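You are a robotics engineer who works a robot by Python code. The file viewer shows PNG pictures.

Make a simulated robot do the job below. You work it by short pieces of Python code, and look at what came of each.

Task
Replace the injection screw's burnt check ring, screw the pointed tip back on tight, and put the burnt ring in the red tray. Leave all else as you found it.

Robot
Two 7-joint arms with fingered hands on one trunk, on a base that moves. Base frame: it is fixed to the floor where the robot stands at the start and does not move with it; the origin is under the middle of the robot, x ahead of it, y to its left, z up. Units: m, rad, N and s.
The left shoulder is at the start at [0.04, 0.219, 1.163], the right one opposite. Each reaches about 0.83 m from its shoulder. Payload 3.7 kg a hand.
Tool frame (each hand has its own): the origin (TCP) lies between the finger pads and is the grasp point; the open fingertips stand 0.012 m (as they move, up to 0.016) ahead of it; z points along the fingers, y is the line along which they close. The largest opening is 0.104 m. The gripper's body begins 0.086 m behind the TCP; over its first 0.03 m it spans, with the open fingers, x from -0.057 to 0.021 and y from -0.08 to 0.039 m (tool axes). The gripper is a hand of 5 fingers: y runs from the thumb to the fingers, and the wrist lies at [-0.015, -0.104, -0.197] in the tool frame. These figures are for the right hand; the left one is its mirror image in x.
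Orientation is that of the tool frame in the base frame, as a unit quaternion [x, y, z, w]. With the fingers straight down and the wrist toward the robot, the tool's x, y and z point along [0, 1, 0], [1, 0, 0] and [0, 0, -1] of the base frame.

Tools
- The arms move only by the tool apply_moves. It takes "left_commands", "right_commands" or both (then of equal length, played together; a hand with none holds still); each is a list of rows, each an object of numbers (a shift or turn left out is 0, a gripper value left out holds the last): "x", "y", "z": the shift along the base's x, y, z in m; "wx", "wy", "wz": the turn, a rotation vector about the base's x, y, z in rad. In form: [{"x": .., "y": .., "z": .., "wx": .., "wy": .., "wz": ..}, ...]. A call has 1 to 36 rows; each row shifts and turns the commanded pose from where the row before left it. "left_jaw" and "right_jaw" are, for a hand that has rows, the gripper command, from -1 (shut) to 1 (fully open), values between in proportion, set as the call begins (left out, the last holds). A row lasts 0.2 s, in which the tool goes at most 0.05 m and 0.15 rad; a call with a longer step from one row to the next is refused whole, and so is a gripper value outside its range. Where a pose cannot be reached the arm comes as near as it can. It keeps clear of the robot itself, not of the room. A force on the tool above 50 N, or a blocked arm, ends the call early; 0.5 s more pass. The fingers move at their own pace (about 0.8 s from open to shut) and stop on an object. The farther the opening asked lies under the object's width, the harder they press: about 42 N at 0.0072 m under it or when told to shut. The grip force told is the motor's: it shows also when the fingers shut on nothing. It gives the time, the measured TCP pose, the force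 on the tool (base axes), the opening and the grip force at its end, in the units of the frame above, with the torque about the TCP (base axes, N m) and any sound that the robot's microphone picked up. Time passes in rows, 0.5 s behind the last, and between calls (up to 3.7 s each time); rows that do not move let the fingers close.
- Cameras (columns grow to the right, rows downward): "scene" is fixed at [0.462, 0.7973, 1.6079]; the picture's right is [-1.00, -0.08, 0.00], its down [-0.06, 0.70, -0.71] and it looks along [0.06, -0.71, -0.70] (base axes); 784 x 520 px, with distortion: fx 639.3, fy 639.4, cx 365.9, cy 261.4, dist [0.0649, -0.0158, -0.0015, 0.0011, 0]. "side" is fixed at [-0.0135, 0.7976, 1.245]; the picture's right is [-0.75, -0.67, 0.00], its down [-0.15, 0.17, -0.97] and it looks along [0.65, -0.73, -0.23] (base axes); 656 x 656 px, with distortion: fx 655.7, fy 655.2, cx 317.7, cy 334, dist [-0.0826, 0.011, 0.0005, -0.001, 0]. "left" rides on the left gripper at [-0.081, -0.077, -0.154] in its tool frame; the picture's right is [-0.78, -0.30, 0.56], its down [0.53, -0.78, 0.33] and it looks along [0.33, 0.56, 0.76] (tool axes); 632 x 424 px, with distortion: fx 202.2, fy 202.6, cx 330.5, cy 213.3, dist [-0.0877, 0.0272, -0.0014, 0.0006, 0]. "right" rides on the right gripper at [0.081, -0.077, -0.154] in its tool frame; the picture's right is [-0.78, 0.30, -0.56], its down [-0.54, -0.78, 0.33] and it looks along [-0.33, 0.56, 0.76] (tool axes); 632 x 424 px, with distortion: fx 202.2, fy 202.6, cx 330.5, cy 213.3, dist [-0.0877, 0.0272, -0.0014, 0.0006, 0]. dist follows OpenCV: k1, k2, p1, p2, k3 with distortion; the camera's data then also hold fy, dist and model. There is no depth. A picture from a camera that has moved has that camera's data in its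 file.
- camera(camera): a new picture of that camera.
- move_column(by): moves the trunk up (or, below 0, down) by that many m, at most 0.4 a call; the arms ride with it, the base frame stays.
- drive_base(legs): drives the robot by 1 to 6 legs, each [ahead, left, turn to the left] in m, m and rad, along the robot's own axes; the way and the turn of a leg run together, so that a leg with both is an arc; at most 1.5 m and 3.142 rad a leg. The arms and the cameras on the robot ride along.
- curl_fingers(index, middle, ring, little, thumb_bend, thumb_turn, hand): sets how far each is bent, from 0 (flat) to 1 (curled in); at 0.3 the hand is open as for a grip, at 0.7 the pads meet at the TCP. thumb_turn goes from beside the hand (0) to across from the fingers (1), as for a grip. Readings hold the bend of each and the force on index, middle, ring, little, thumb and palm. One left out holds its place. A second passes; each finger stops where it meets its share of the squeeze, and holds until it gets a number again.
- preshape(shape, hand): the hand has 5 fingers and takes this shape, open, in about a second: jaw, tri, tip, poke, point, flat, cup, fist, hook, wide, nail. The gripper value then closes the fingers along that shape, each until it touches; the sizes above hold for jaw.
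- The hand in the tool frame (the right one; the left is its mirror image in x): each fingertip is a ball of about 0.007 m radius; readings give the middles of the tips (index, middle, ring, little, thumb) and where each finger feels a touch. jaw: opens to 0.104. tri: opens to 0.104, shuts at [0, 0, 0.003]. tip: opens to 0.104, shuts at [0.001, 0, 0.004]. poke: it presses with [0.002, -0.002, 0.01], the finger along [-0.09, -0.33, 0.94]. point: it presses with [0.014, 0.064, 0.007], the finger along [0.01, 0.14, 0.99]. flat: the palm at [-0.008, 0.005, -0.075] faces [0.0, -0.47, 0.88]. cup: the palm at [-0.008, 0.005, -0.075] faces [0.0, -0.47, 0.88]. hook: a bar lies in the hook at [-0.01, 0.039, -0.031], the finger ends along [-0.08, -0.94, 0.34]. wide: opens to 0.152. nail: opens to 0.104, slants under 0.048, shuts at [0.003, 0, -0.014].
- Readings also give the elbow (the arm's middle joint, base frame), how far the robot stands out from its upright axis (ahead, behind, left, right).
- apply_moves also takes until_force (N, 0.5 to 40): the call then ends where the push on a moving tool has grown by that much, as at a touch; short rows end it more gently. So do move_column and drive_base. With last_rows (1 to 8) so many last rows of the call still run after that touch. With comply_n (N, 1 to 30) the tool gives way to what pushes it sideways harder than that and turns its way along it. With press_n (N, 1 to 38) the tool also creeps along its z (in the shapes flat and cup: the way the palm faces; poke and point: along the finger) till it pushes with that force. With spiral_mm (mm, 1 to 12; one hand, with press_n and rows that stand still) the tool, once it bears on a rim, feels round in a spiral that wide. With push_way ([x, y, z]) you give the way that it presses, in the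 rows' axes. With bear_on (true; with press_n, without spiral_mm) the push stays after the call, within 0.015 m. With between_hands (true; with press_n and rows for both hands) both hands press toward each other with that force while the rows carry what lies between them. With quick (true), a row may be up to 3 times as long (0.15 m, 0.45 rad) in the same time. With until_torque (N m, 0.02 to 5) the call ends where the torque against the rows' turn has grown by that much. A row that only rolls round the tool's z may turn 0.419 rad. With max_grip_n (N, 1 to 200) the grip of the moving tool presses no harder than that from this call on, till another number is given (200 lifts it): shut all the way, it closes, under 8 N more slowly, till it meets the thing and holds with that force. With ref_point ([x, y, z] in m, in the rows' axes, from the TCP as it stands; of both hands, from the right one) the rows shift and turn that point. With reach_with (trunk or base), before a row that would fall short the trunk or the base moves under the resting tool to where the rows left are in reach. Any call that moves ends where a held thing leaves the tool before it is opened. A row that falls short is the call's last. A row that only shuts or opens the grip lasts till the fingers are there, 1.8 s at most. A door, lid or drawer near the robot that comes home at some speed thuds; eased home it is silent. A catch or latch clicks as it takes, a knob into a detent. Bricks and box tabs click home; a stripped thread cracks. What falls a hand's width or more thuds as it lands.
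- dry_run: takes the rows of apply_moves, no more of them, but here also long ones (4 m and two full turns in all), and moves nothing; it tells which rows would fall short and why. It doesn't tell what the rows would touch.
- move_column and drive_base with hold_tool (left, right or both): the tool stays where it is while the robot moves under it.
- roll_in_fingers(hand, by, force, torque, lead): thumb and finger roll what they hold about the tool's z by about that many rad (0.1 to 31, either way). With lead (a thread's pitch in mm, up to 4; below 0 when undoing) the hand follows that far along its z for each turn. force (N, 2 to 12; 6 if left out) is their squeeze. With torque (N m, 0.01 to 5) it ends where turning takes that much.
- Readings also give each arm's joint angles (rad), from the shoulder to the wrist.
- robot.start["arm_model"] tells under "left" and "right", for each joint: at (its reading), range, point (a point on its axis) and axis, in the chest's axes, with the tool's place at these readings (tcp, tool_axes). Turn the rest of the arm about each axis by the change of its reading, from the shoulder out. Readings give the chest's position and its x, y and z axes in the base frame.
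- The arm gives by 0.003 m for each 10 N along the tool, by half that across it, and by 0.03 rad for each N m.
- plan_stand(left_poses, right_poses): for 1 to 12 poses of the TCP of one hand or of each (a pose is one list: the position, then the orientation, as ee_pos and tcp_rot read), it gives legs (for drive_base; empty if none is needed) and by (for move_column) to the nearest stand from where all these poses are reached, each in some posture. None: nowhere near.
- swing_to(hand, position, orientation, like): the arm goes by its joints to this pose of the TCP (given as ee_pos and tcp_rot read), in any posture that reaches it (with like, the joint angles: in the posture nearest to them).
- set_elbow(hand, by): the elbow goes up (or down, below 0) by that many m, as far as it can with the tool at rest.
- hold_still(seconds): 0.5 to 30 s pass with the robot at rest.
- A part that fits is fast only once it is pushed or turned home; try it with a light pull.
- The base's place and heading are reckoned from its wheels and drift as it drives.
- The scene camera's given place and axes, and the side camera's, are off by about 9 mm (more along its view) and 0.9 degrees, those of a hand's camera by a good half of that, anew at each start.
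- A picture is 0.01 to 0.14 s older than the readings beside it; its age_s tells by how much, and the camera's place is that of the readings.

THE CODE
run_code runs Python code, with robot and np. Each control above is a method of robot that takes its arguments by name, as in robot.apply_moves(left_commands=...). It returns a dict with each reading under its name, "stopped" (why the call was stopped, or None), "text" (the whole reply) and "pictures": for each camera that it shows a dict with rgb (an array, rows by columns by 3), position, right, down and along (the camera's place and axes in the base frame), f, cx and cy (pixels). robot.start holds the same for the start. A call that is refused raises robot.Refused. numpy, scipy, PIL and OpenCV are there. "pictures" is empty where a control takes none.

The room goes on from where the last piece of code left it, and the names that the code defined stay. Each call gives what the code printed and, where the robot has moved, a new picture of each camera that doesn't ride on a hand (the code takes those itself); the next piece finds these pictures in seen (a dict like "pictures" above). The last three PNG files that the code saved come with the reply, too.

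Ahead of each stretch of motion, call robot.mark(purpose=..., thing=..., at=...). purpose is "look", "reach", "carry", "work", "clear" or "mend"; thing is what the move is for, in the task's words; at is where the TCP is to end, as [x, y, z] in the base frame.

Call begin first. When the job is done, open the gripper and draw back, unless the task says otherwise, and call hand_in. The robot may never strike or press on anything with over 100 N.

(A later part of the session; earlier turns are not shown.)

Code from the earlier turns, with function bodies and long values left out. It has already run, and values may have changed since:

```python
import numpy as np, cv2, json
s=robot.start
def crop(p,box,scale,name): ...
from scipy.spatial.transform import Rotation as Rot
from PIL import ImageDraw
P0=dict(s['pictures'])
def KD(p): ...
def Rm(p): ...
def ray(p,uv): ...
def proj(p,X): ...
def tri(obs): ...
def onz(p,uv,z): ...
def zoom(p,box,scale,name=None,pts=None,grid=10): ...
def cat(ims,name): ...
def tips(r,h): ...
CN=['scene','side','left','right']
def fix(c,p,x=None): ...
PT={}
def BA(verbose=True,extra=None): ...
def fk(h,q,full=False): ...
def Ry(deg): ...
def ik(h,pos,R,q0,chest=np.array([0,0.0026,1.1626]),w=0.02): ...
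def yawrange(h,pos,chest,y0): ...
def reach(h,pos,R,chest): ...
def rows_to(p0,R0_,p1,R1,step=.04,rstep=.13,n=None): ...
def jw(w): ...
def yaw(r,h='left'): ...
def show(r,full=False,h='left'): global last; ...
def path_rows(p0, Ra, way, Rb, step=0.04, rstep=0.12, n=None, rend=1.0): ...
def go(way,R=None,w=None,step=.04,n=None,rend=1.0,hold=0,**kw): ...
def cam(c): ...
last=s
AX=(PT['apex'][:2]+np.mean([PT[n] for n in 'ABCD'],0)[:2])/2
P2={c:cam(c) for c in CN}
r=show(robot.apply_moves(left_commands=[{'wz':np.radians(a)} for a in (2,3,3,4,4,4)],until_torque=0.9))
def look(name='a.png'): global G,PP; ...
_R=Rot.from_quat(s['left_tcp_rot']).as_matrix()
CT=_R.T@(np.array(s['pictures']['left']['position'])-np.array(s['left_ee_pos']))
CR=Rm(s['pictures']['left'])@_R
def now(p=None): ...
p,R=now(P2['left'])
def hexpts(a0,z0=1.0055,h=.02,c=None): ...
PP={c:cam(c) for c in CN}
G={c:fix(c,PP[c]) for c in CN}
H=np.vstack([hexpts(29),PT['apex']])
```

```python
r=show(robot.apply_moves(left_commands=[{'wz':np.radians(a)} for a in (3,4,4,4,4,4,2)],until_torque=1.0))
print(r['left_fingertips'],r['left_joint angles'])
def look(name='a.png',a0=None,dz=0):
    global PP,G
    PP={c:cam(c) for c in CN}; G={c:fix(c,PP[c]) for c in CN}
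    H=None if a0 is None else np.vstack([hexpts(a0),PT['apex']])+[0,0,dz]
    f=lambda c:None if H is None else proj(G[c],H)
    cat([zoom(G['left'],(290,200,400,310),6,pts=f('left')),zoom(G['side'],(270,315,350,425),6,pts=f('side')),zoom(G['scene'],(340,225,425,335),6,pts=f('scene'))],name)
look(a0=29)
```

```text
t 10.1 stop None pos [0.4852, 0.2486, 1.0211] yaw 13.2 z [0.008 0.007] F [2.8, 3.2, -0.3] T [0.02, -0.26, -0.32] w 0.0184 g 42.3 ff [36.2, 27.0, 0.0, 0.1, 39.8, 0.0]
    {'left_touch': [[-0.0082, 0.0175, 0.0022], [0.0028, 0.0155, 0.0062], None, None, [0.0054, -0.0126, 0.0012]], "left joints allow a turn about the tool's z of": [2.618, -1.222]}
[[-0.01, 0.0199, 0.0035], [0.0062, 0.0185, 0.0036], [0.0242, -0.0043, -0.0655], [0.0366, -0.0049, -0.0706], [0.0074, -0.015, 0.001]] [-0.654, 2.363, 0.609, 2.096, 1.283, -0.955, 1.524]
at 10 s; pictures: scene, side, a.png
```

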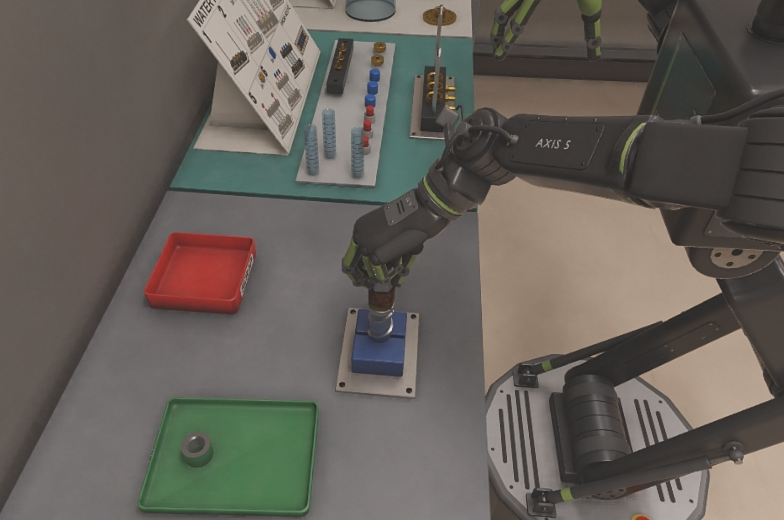

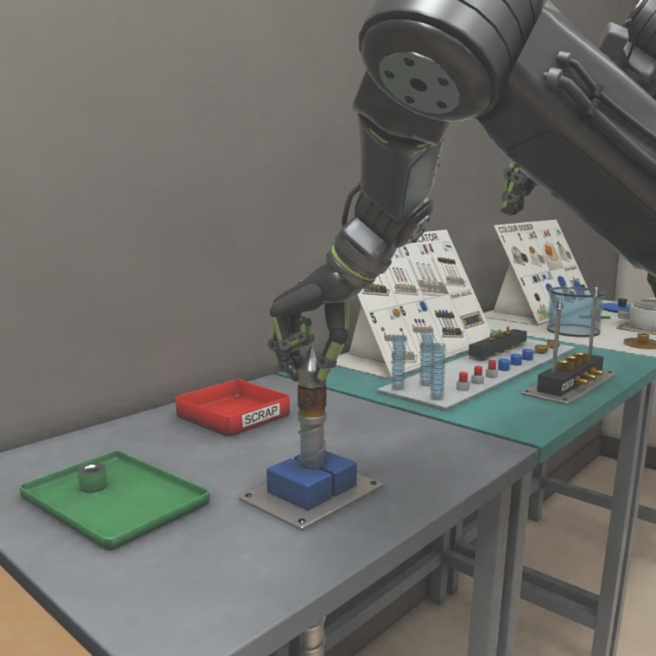

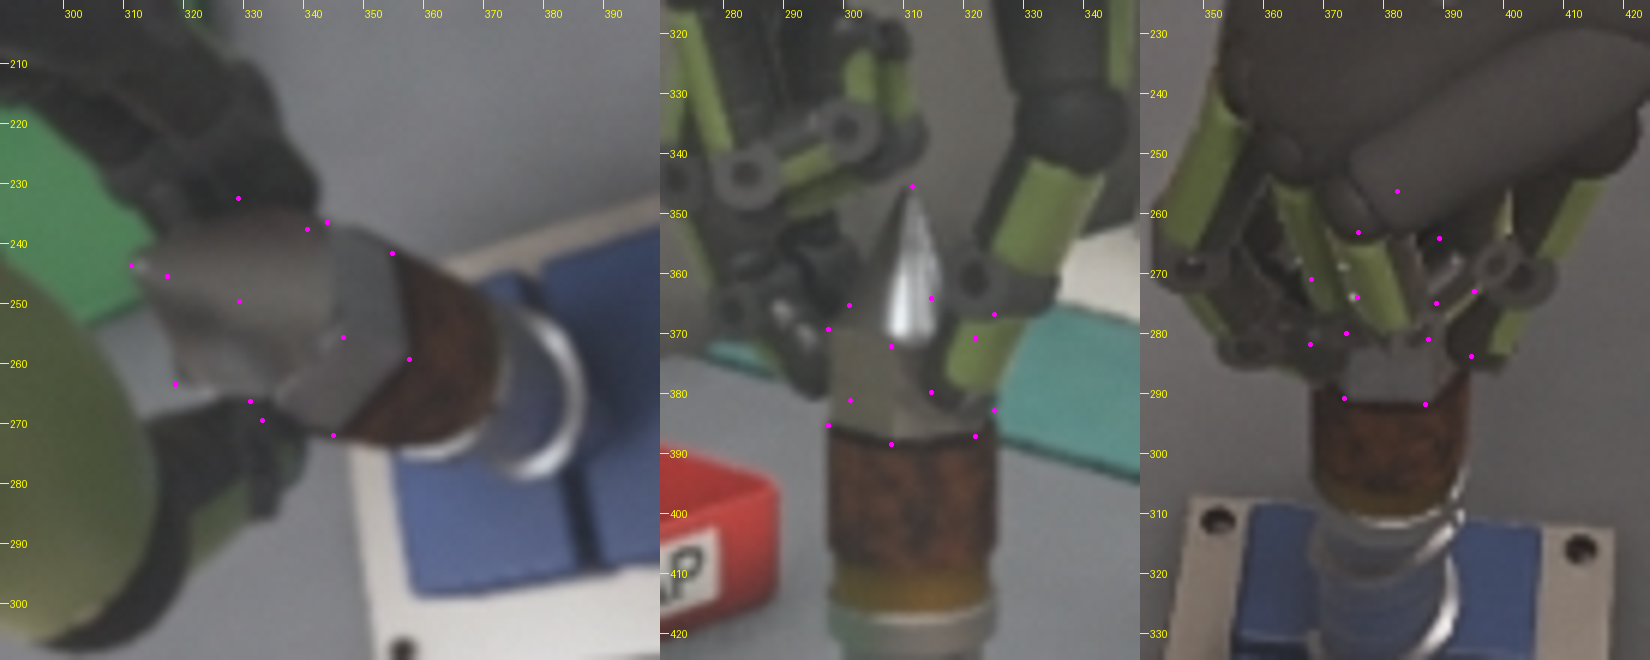

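```python
r=show(robot.apply_moves(left_commands=[{'wz':np.radians(a),'z':.00003} for a in (3,5,5,5,5,5,2)],until_torque=0.6))
print(r['left_fingertips'],r['left_joint angles'])
look(a0=29)
```

```text
t 11.9 stop None pos [0.4748, 0.2518, 1.0196] yaw 44.4 z [-0.003  0.014] F [-16.2, 9.6, 0.5] T [0.21, 0.04, 0.0] w 0.0168 g 42.1 ff [24.4, 27.0, 0.0, 0.1, 41.2, 0.1]
    {'left_touch': [[-0.0067, 0.0189, 0.003], [0.0036, 0.002, 0.004], None, None, [-0.0158, -0.0097, 0.001]], "left joints allow a turn about the tool's z of": [3.142, -0.698]}
[[-0.0061, 0.0216, 0.0039], [0.0079, 0.0058, -0.0016], [0.0242, -0.0043, -0.0655], [0.0366, -0.0049, -0.0706], [-0.0173, -0.0142, 0.0017]] [-0.827, 2.464, 0.817, 2.019, 1.372, -1.388, 1.993]
at 12 s; pictures: scene, side, a.png
```

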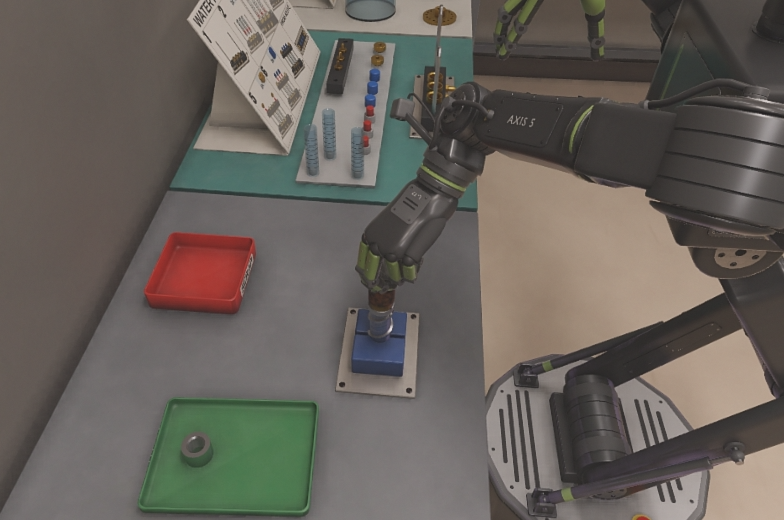

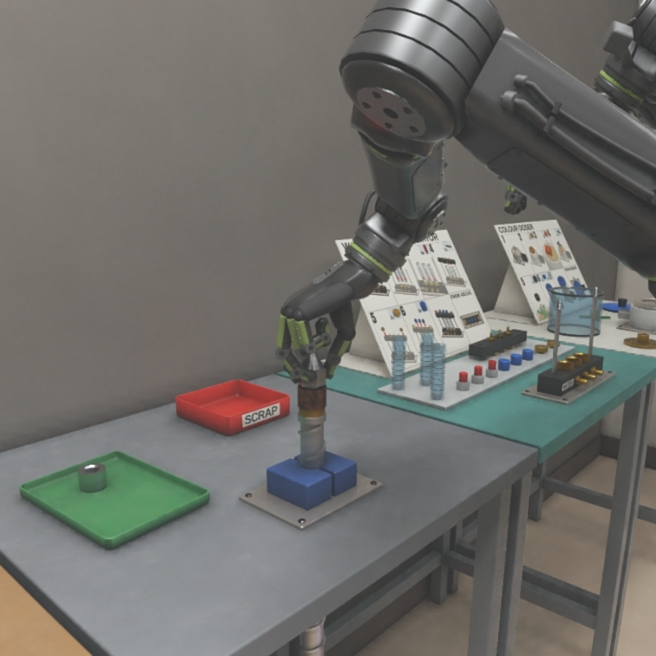

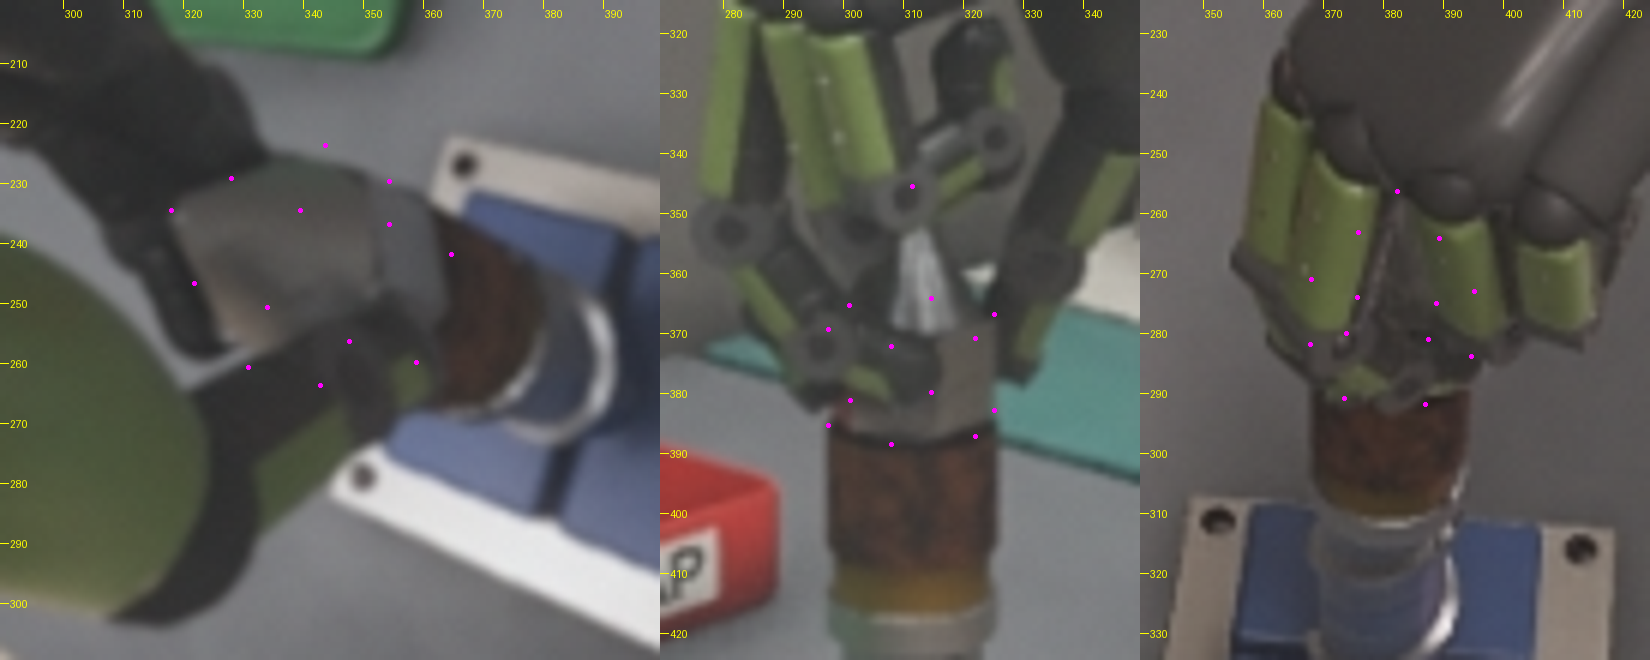

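```python
ims=[]
def hexdraw(c,box,sc,a0,dz=0,cen=None):
    im=zoom(G[c],box,sc); d=ImageDraw.Draw(im); H=proj(G[c],hexpts(a0,c=cen)+[0,0,dz]); U=(H-box[:2]+.5)*sc
    for u in U: d.ellipse([u[0]-2,u[1]-2,u[0]+2,u[1]+2],fill=(255,0,255))
    return im
def enh(p,g=2.2):
    q=dict(p); a=np.asarray(p['rgb']).astype(float); q['rgb']=np.clip((a-35)*g,0,255).astype(np.uint8); return q
PP={c:cam(c) for c in CN}; G={c:enh(fix(c,PP[c])) for c in CN}
cat([hexdraw('left',(305,210,385,280),10,55),hexdraw('side',(285,345,340,415),10,55)],'a.png')
cat([hexdraw('right',(175,90,235,150),12,55)],'b.png')
```

```text
at 12 s; pictures: a.png, b.png
```

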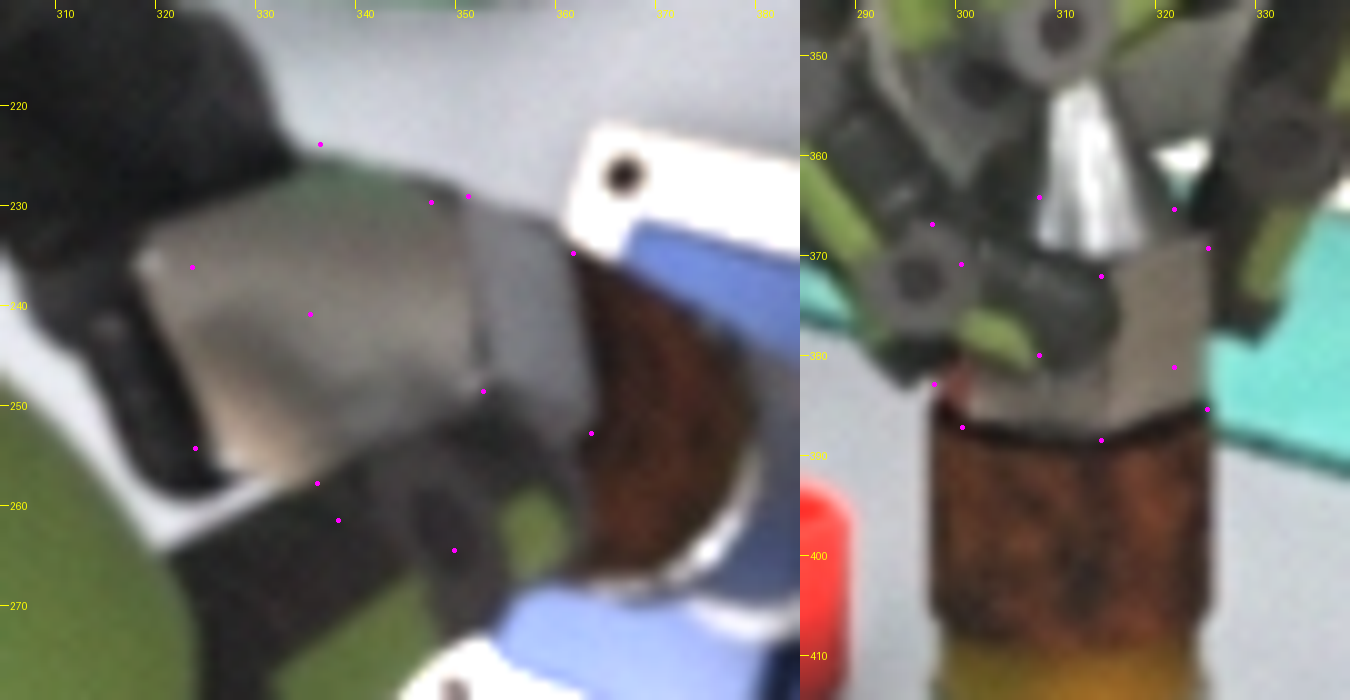

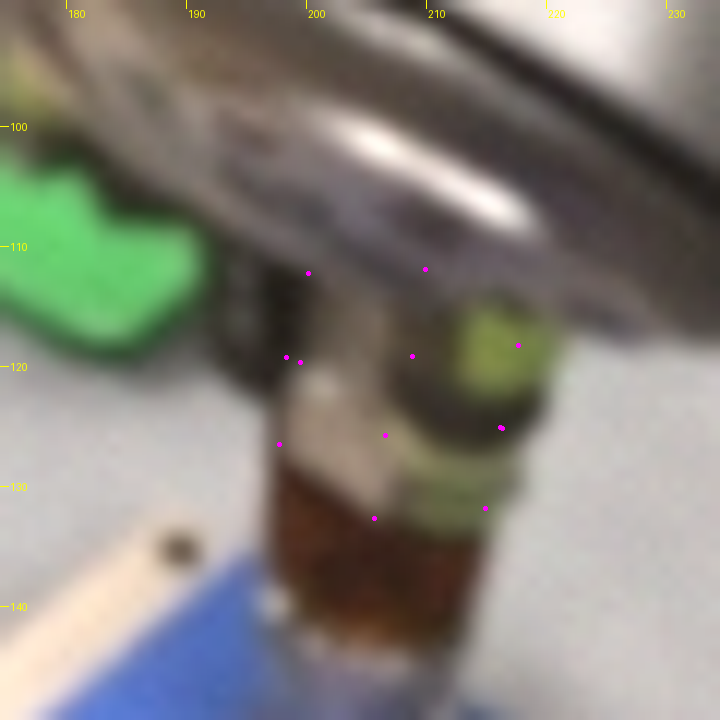

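```python
def turn_rows(deg,dz=0,mx=0.30,dxy=(0,0)):
    a=np.radians(deg); n=max(2,int(np.ceil(abs(a)/mx))+1)
    wgt=np.ones(n); wgt[0]=wgt[-1]=.5; wgt/=wgt.sum()
    out=[]
    for k in wgt:
        d={'wz':float(a*k)}
        if dz: d['z']=float(dz*k)
        if dxy[0] or dxy[1]: d['x']=float(dxy[0]*k); d['y']=float(dxy[1]*k)
        out.append(d)
    return out
rows=[{},{}]+turn_rows(-166)
print(robot.dry_run(left_commands=rows+turn_rows(180))['text'][:400])
```

```text
every row is in reach
left fingertips at the last pose, as now bent (base frame): [[0.5, 0.262, 1.016], [0.48, 0.256, 1.021], [0.46, 0.256, 1.086], [0.45, 0.262, 1.09], [0.49, 0.226, 1.019]]
at 12 s; pictures: scene, side
```

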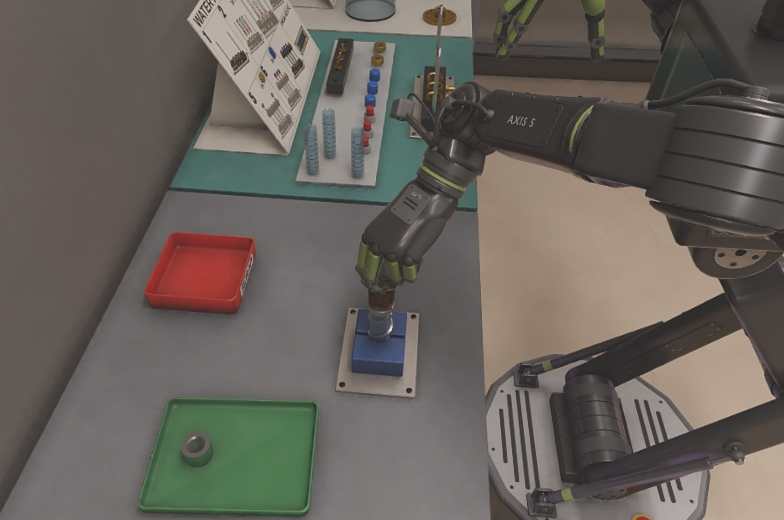

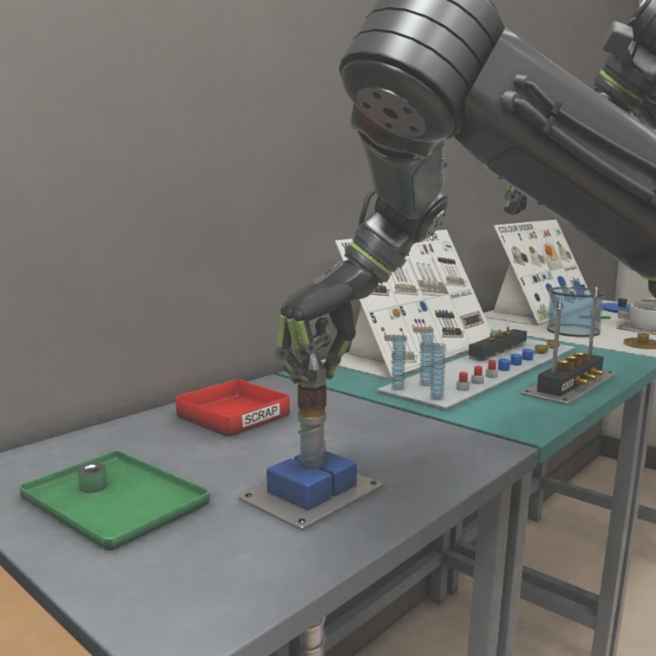

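```python
robot.mark(purpose='work',thing='pointed tip',at=[AX[0],AX[1],1.021])
r=show(robot.apply_moves(left_commands=[{},{}]+turn_rows(-166,mx=.25),left_jaw=jw(.062)))
print(r['left_fingertips'],r['left_joint angles'],r['left_elbow'])
look(a0=58)
p,R=now(PP['left']); print(p.round(4))
```

```text
t 16.9 stop None pos [0.4837, 0.2479, 1.0198] yaw -122.3 z [-0.003 -0.003] F [0.6, 0.5, -0.2] T [-0.01, 0.01, -0.01] w 0.0627 g 0.0 ff [0.1, 0.0, 0.1, 0.1, 0.1, 0.1]
    {"left joints allow a turn about the tool's z of": [0.349, -1.745]}
[[-0.0077, 0.0384, 0.0042], [0.0093, 0.039, 0.0041], [0.0252, -0.0071, -0.0552], [0.0361, -0.0092, -0.0613], [0.0003, -0.0391, 0.003]] [-1.164, 2.417, 1.018, 1.21, 2.588, -1.573, -1.805] [0.2714, 0.417, 1.2511]
[0.4838 0.2457 1.0203]
at 17 s; pictures: scene, side, a.png
```

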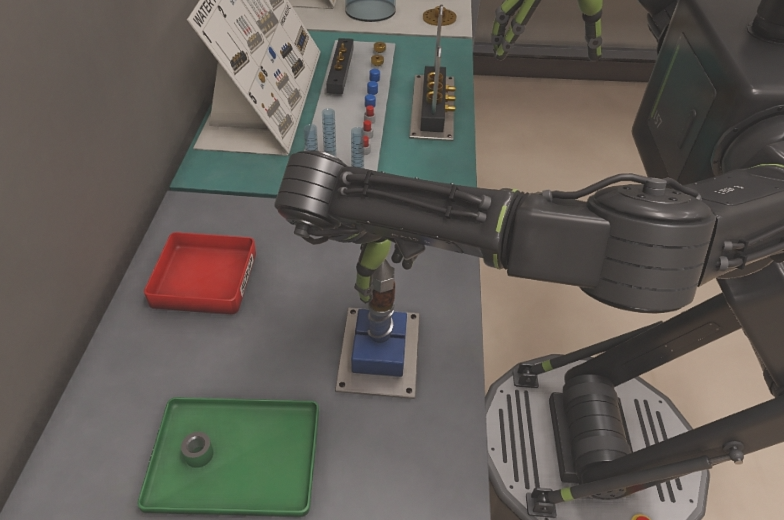

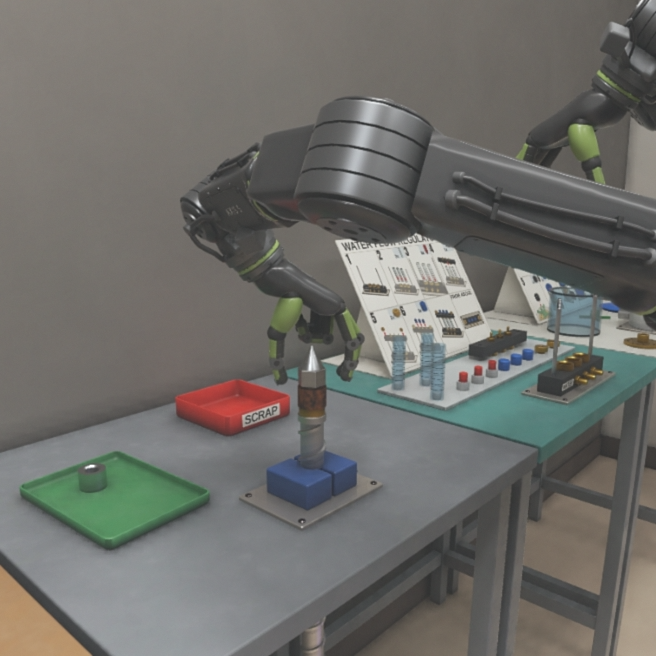

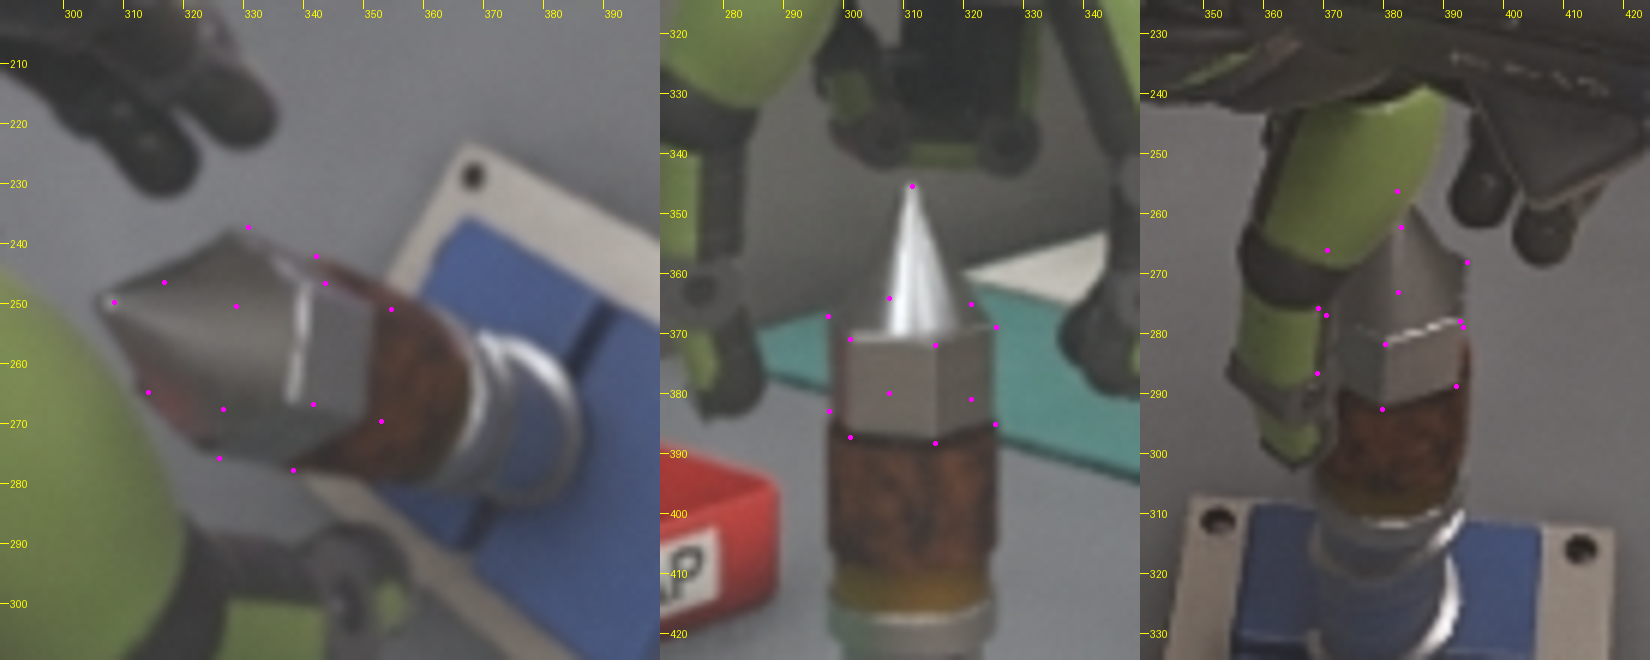

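```python
r=show(robot.apply_moves(left_commands=[{'x':.0011,'y':-.0005,'z':.0003},{'x':.0011,'y':-.0005,'z':.0003},{},{}],left_jaw=jw(.026),max_grip_n=14))
print(r['left_fingertips'])
if r['left_grasp_force']<8:
    r=show(robot.apply_moves(left_commands=[{}])); print(r['left_fingertips'])
r=show(robot.apply_moves(left_commands=turn_rows(180,dz=.0012,mx=.25),until_torque=0.6))
print(r['left_fingertips'],r['left_joint angles'],r['left_elbow'])
look(a0=58)
```

```text
t 18.2 stop None pos [0.4856, 0.2452, 1.019] yaw -122.3 z [-0.003 -0.003] F [-0.3, 1.0, 0.0] T [-0.01, 0.01, -0.04] w 0.0277 g 13.6 ff [5.5, 4.4, 0.1, 0.0, 10.5, 0.1]
    {'left_mean force': [0.37, 0.29, -0.06], 'left_touch': [[-0.0068, 0.0146, 0.0036], [0.0092, 0.0141, 0.0028], None, None, [0.0006, -0.016, 0.0033]], 'right_mean force': [-0.13, 0.31, -0.05], "left joints allow a turn about the tool's z of": [0.349, -1.745]}
[[-0.0094, 0.0169, 0.0045], [0.0091, 0.0184, 0.0023], [0.0249, -0.0072, -0.058], [0.0358, -0.0079, -0.0629], [0.0, -0.0208, 0.0035]]
t 21.6 stop None pos [0.488, 0.2449, 1.0223] yaw 58.0 z [0.004 0.001] F [4.9, 2.4, -1.7] T [0.01, -0.06, 0.0] w 0.0265 g 4.7 ff [3.6, 3.5, 0.0, 0.0, 3.1, 0.1]
    {'left_touch': [[-0.0095, 0.0141, 0.0047], [0.0092, 0.015, 0.0033], None, None, [-0.001, -0.0163, 0.0034]], "left joints allow a turn about the tool's z of": [3.316, -0.349]}
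[[-0.0093, 0.0203, 0.0042], [0.0085, 0.0213, 0.0033], [0.0248, -0.0038, -0.0637], [0.0369, -0.0053, -0.07], [-0.0011, -0.0217, 0.0033]] [-0.846, 2.562, 0.82, 1.916, 1.489, -1.464, 2.169] [0.2546, 0.3806, 1.3337]
at 22 s; pictures: scene, side, a.png
```

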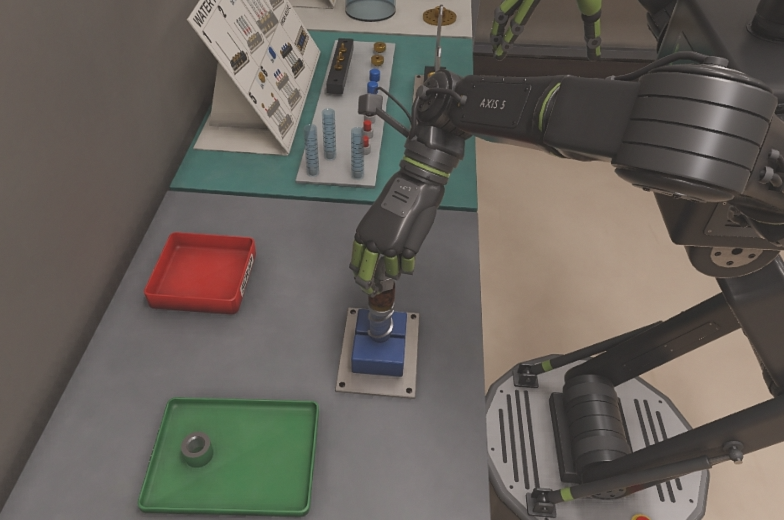

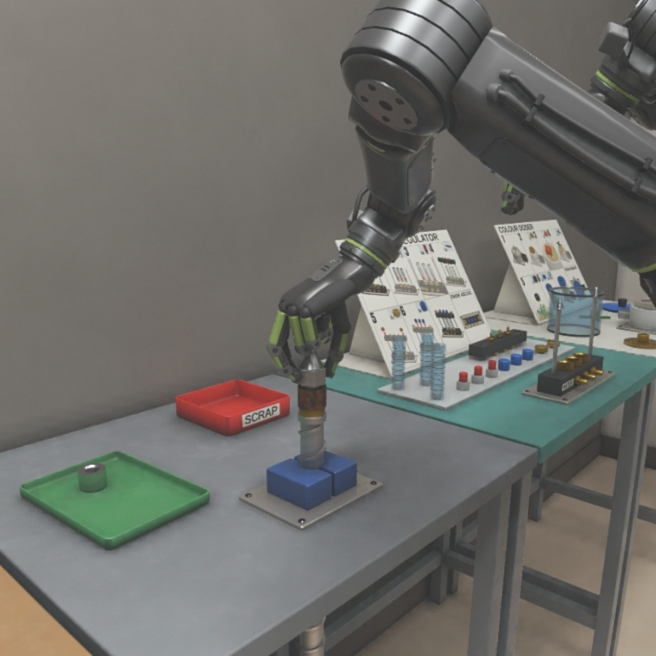

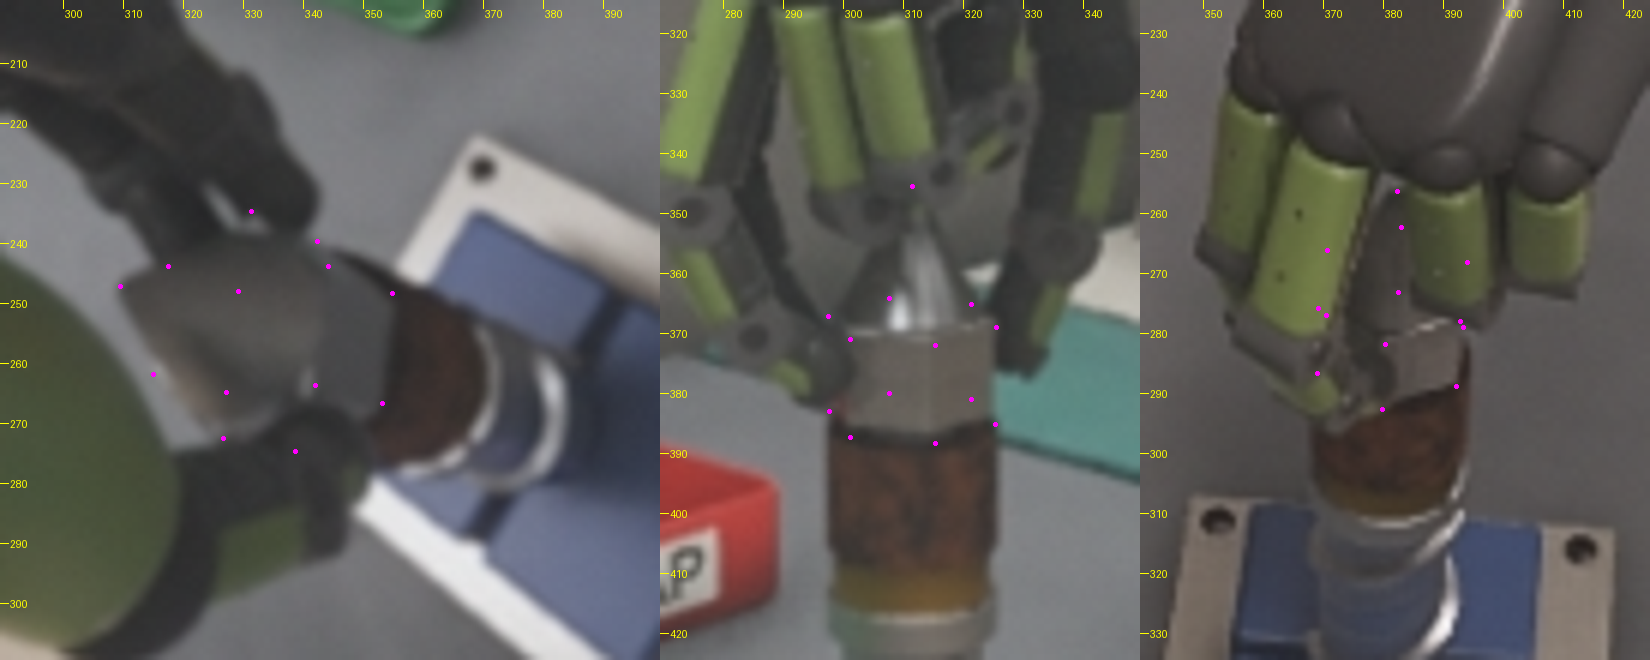

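```python
def apexv(p):
    a=np.asarray(p['rgb']).astype(float).mean(2)[325:360,309:315].max(1)
    bg=np.median(a[8:14]) ; 
    i=len(a)-1
    th=150
    while i>0 and a[i]>th: i-=1
    return 325+i+(th-a[i])/(a[i+1]-a[i]+1e-9)
print('start',apexv(P0['side']))
def back(deg,dz=0,dxy=(0,0),w=.056):
    return show(robot.apply_moves(left_commands=[{}]+turn_rows(deg,dz=dz,dxy=dxy,mx=.28),left_jaw=jw(w)))
def grip(w=.023,f=12):
    return show(robot.apply_moves(left_commands=[{}],left_jaw=jw(w),max_grip_n=f))
r=back(-181); S=cam('side'); print('apex',apexv(S)); zoom(S,(285,330,340,425),8,'b.png',grid=5)
r=grip(); print(r['left_fingertips'])
r=show(robot.apply_moves(left_commands=turn_rows(180,dz=.0035,mx=.25)+[{},{}],until_torque=0.6))
print(r['left_fingertips'],r['left_joint angles'])
look(a0=57)
```

```text
start 345.7852760736052
t 26.4 stop None pos [0.4864, 0.2454, 1.0225] yaw -123.1 z [-0.004 -0.005] F [0.2, -0.1, 0.4] T [0.02, -0.03, 0.04] w 0.0562 g 0.0 ff [0.0, 0.0, 0.0, 0.0, 0.0, 0.0]
    {"left joints allow a turn about the tool's z of": [0.175, -1.745]}
apex 345.68749999996777
t 27.9 stop None pos [0.4867, 0.2466, 1.0216] yaw -123.0 z [-0.004 -0.005] F [0.1, 0.5, 0.1] T [-0.02, 0.01, -0.03] w 0.0274 g 11.6 ff [3.6, 5.0, 0.0, 0.0, 9.3, 0.0]
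    {'left_mean force': [0.19, 0.15, 0.0], 'left_touch': [[-0.0072, 0.0141, 0.0034], [0.0088, 0.0147, 0.0043], None, None, [-0.0006, -0.0155, 0.0024]], 'right_mean force': [-0.03, -0.16, -0.07], "left joints allow a turn about the tool's z of": [0.175, -1.745]}
[[-0.0081, 0.0195, 0.0034], [0.0087, 0.0207, 0.0041], [0.025, -0.0075, -0.0607], [0.0361, -0.0065, -0.0665], [0.0002, -0.0214, 0.0016]]
t 31.5 stop None pos [0.4856, 0.2459, 1.0229] yaw 57.3 z [0.001 0.004] F [5.3, 1.4, -2.7] T [-0.02, 0.01, -0.04] w 0.026 g 12.2 ff [4.8, 5.1, 0.0, 0.0, 7.8, 0.1]
    {'left_mean force': [3.74, 0.02, -2.51], 'left_touch': [[-0.0095, 0.0159, 0.0038], [0.0071, 0.0158, 0.0037], None, None, [-0.0025, -0.014, 0.003]], 'right_mean force': [0.63, -0.02, -0.12], "left joints allow a turn about the tool's z of": [3.316, -0.524]}
[[-0.0091, 0.0197, 0.0038], [0.0087, 0.0208, 0.0045], [0.0253, -0.0041, -0.0669], [0.037, -0.0049, -0.0704], [-0.0015, -0.0194, 0.0032]] [-0.826, 2.571, 0.801, 1.925, 1.497, -1.45, 2.162]
at 31 s; pictures: scene, side, b.png, a.png
```

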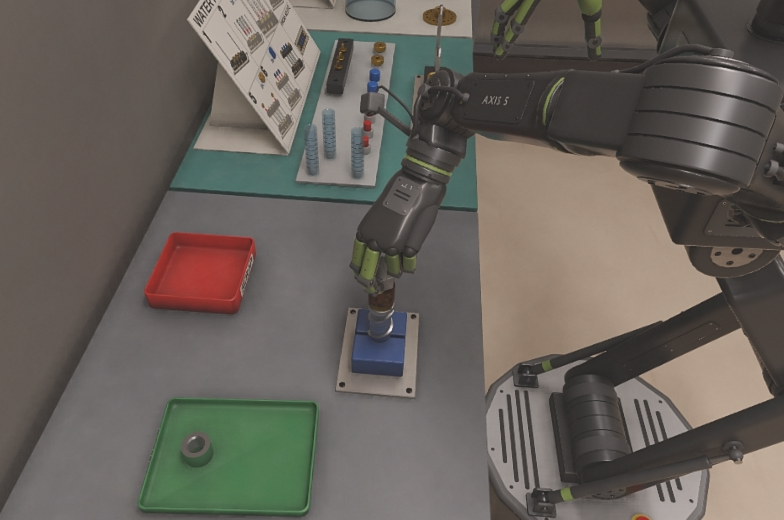

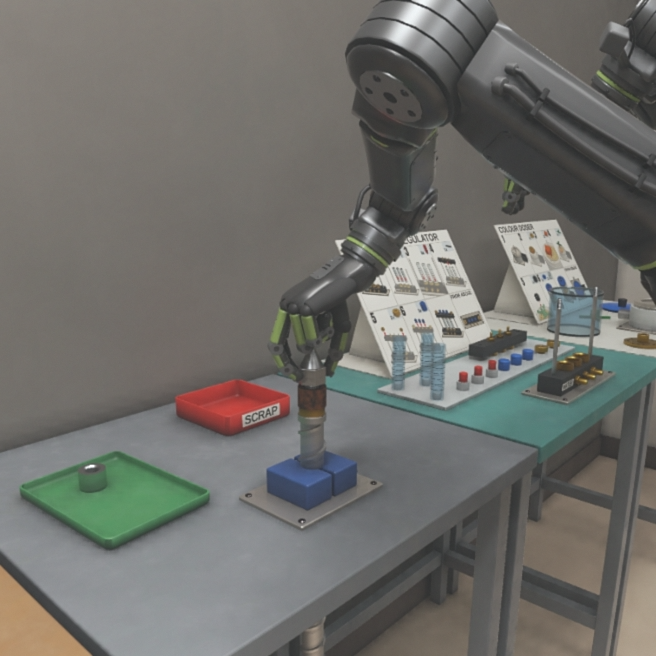

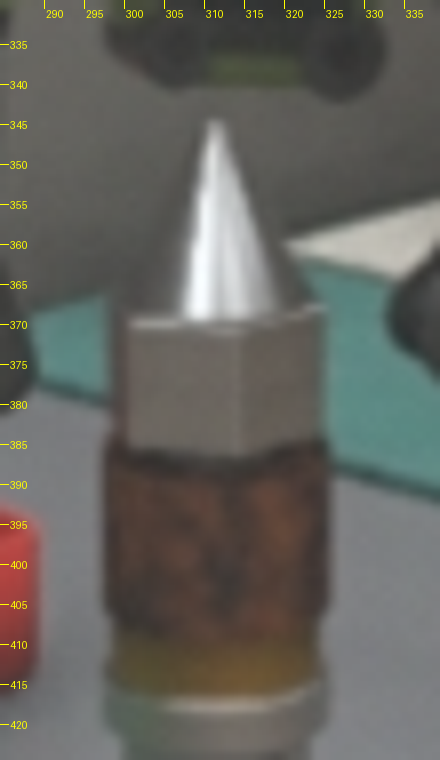

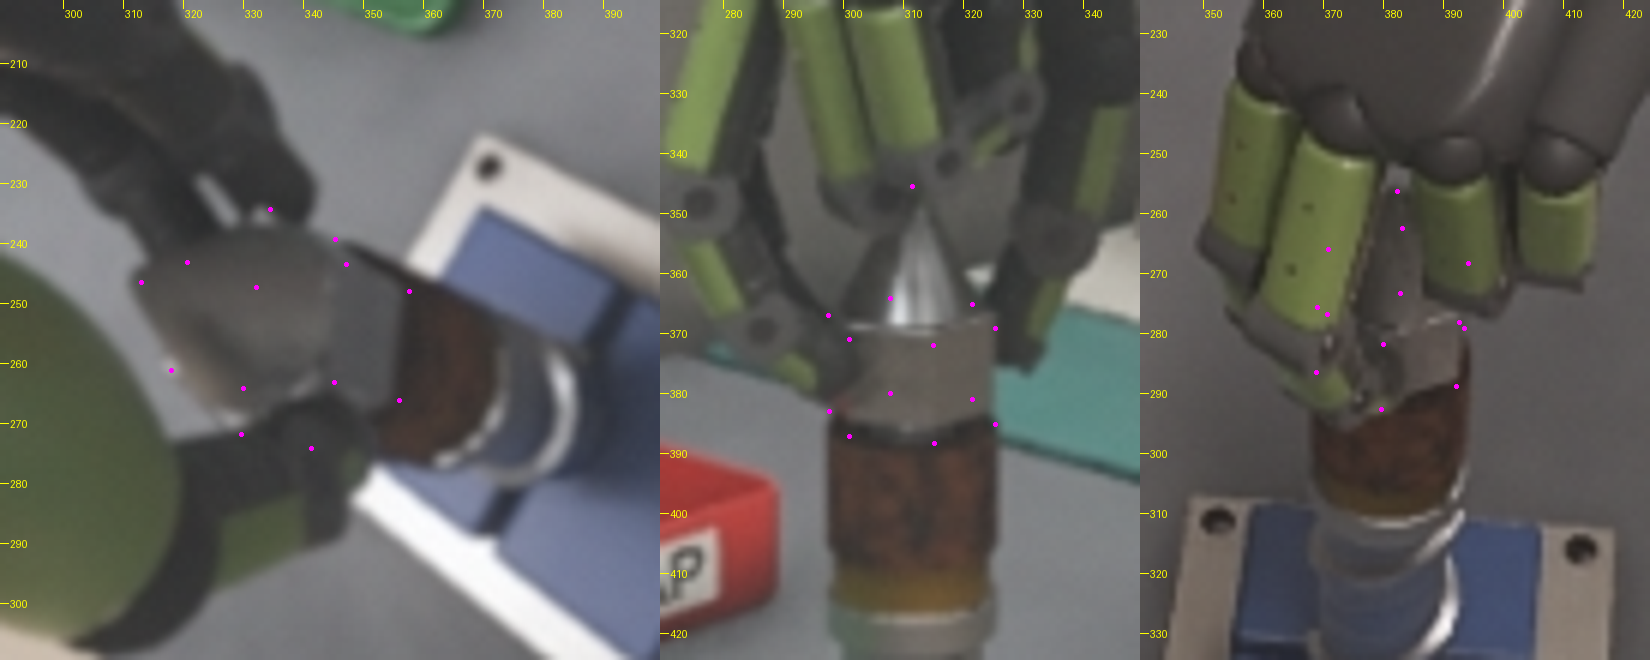

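```python
def unscrew(backdeg,dzb):
    r=back(backdeg,dz=dzb); S=cam('side')
    r=grip()
    r=show(robot.apply_moves(left_commands=turn_rows(185,dz=.0047,mx=.25)+[{},{}],until_torque=0.6))
    return r,S
r,S=unscrew(-184,-.002)
zoom(S,(285,330,340,425),8,'b.png',grid=5)
look(a0=57)
```

```text
t 36.6 stop None pos [0.4863, 0.245, 1.0238] yaw -127.2 z [-0.004 -0.005] F [-0.1, -0.4, -0.9] T [-0.01, 0.02, 0.01] w 0.0553 g 0.1 ff [0.0, 0.1, 0.1, 0.0, 0.0, 0.0]
    {"left joints allow a turn about the tool's z of": [0.175, -1.745]}
t 37.7 stop None pos [0.4864, 0.2453, 1.0234] yaw -127.1 z [-0.003 -0.003] F [1.0, 0.5, 0.3] T [0.0, 0.03, -0.01] w 0.0272 g 12.0 ff [4.4, 3.6, 0.1, 0.0, 8.3, 0.0]
    {'left_mean force': [-0.03, -0.02, -0.06], 'left_touch': [[-0.008, 0.0155, 0.0047], [0.0086, 0.0148, 0.0031], None, None, [0.0004, -0.0153, 0.0032]], 'right_mean force': [0.16, -0.14, 0.34], "left joints allow a turn about the tool's z of": [0.175, -1.745]}
t 41.6 stop None pos [0.4856, 0.2456, 1.0275] yaw 58.3 z [-0.002 -0.001] F [3.8, 0.7, -5.2] T [0.05, -0.03, 0.0] w 0.0248 g 11.4 ff [5.6, 4.6, 0.0, 0.0, 8.0, 0.0]
    {'left_mean force': [3.98, 0.41, -5.07], 'left_touch': [[-0.0092, 0.0147, 0.0042], [0.0085, 0.0148, 0.0045], None, None, [-0.0011, -0.0152, 0.0019]], 'right_mean force': [-0.07, 0.15, 0.09], "left joints allow a turn about the tool's z of": [3.491, -0.524]}
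at 42 s; pictures: scene, side, b.png, a.png
```

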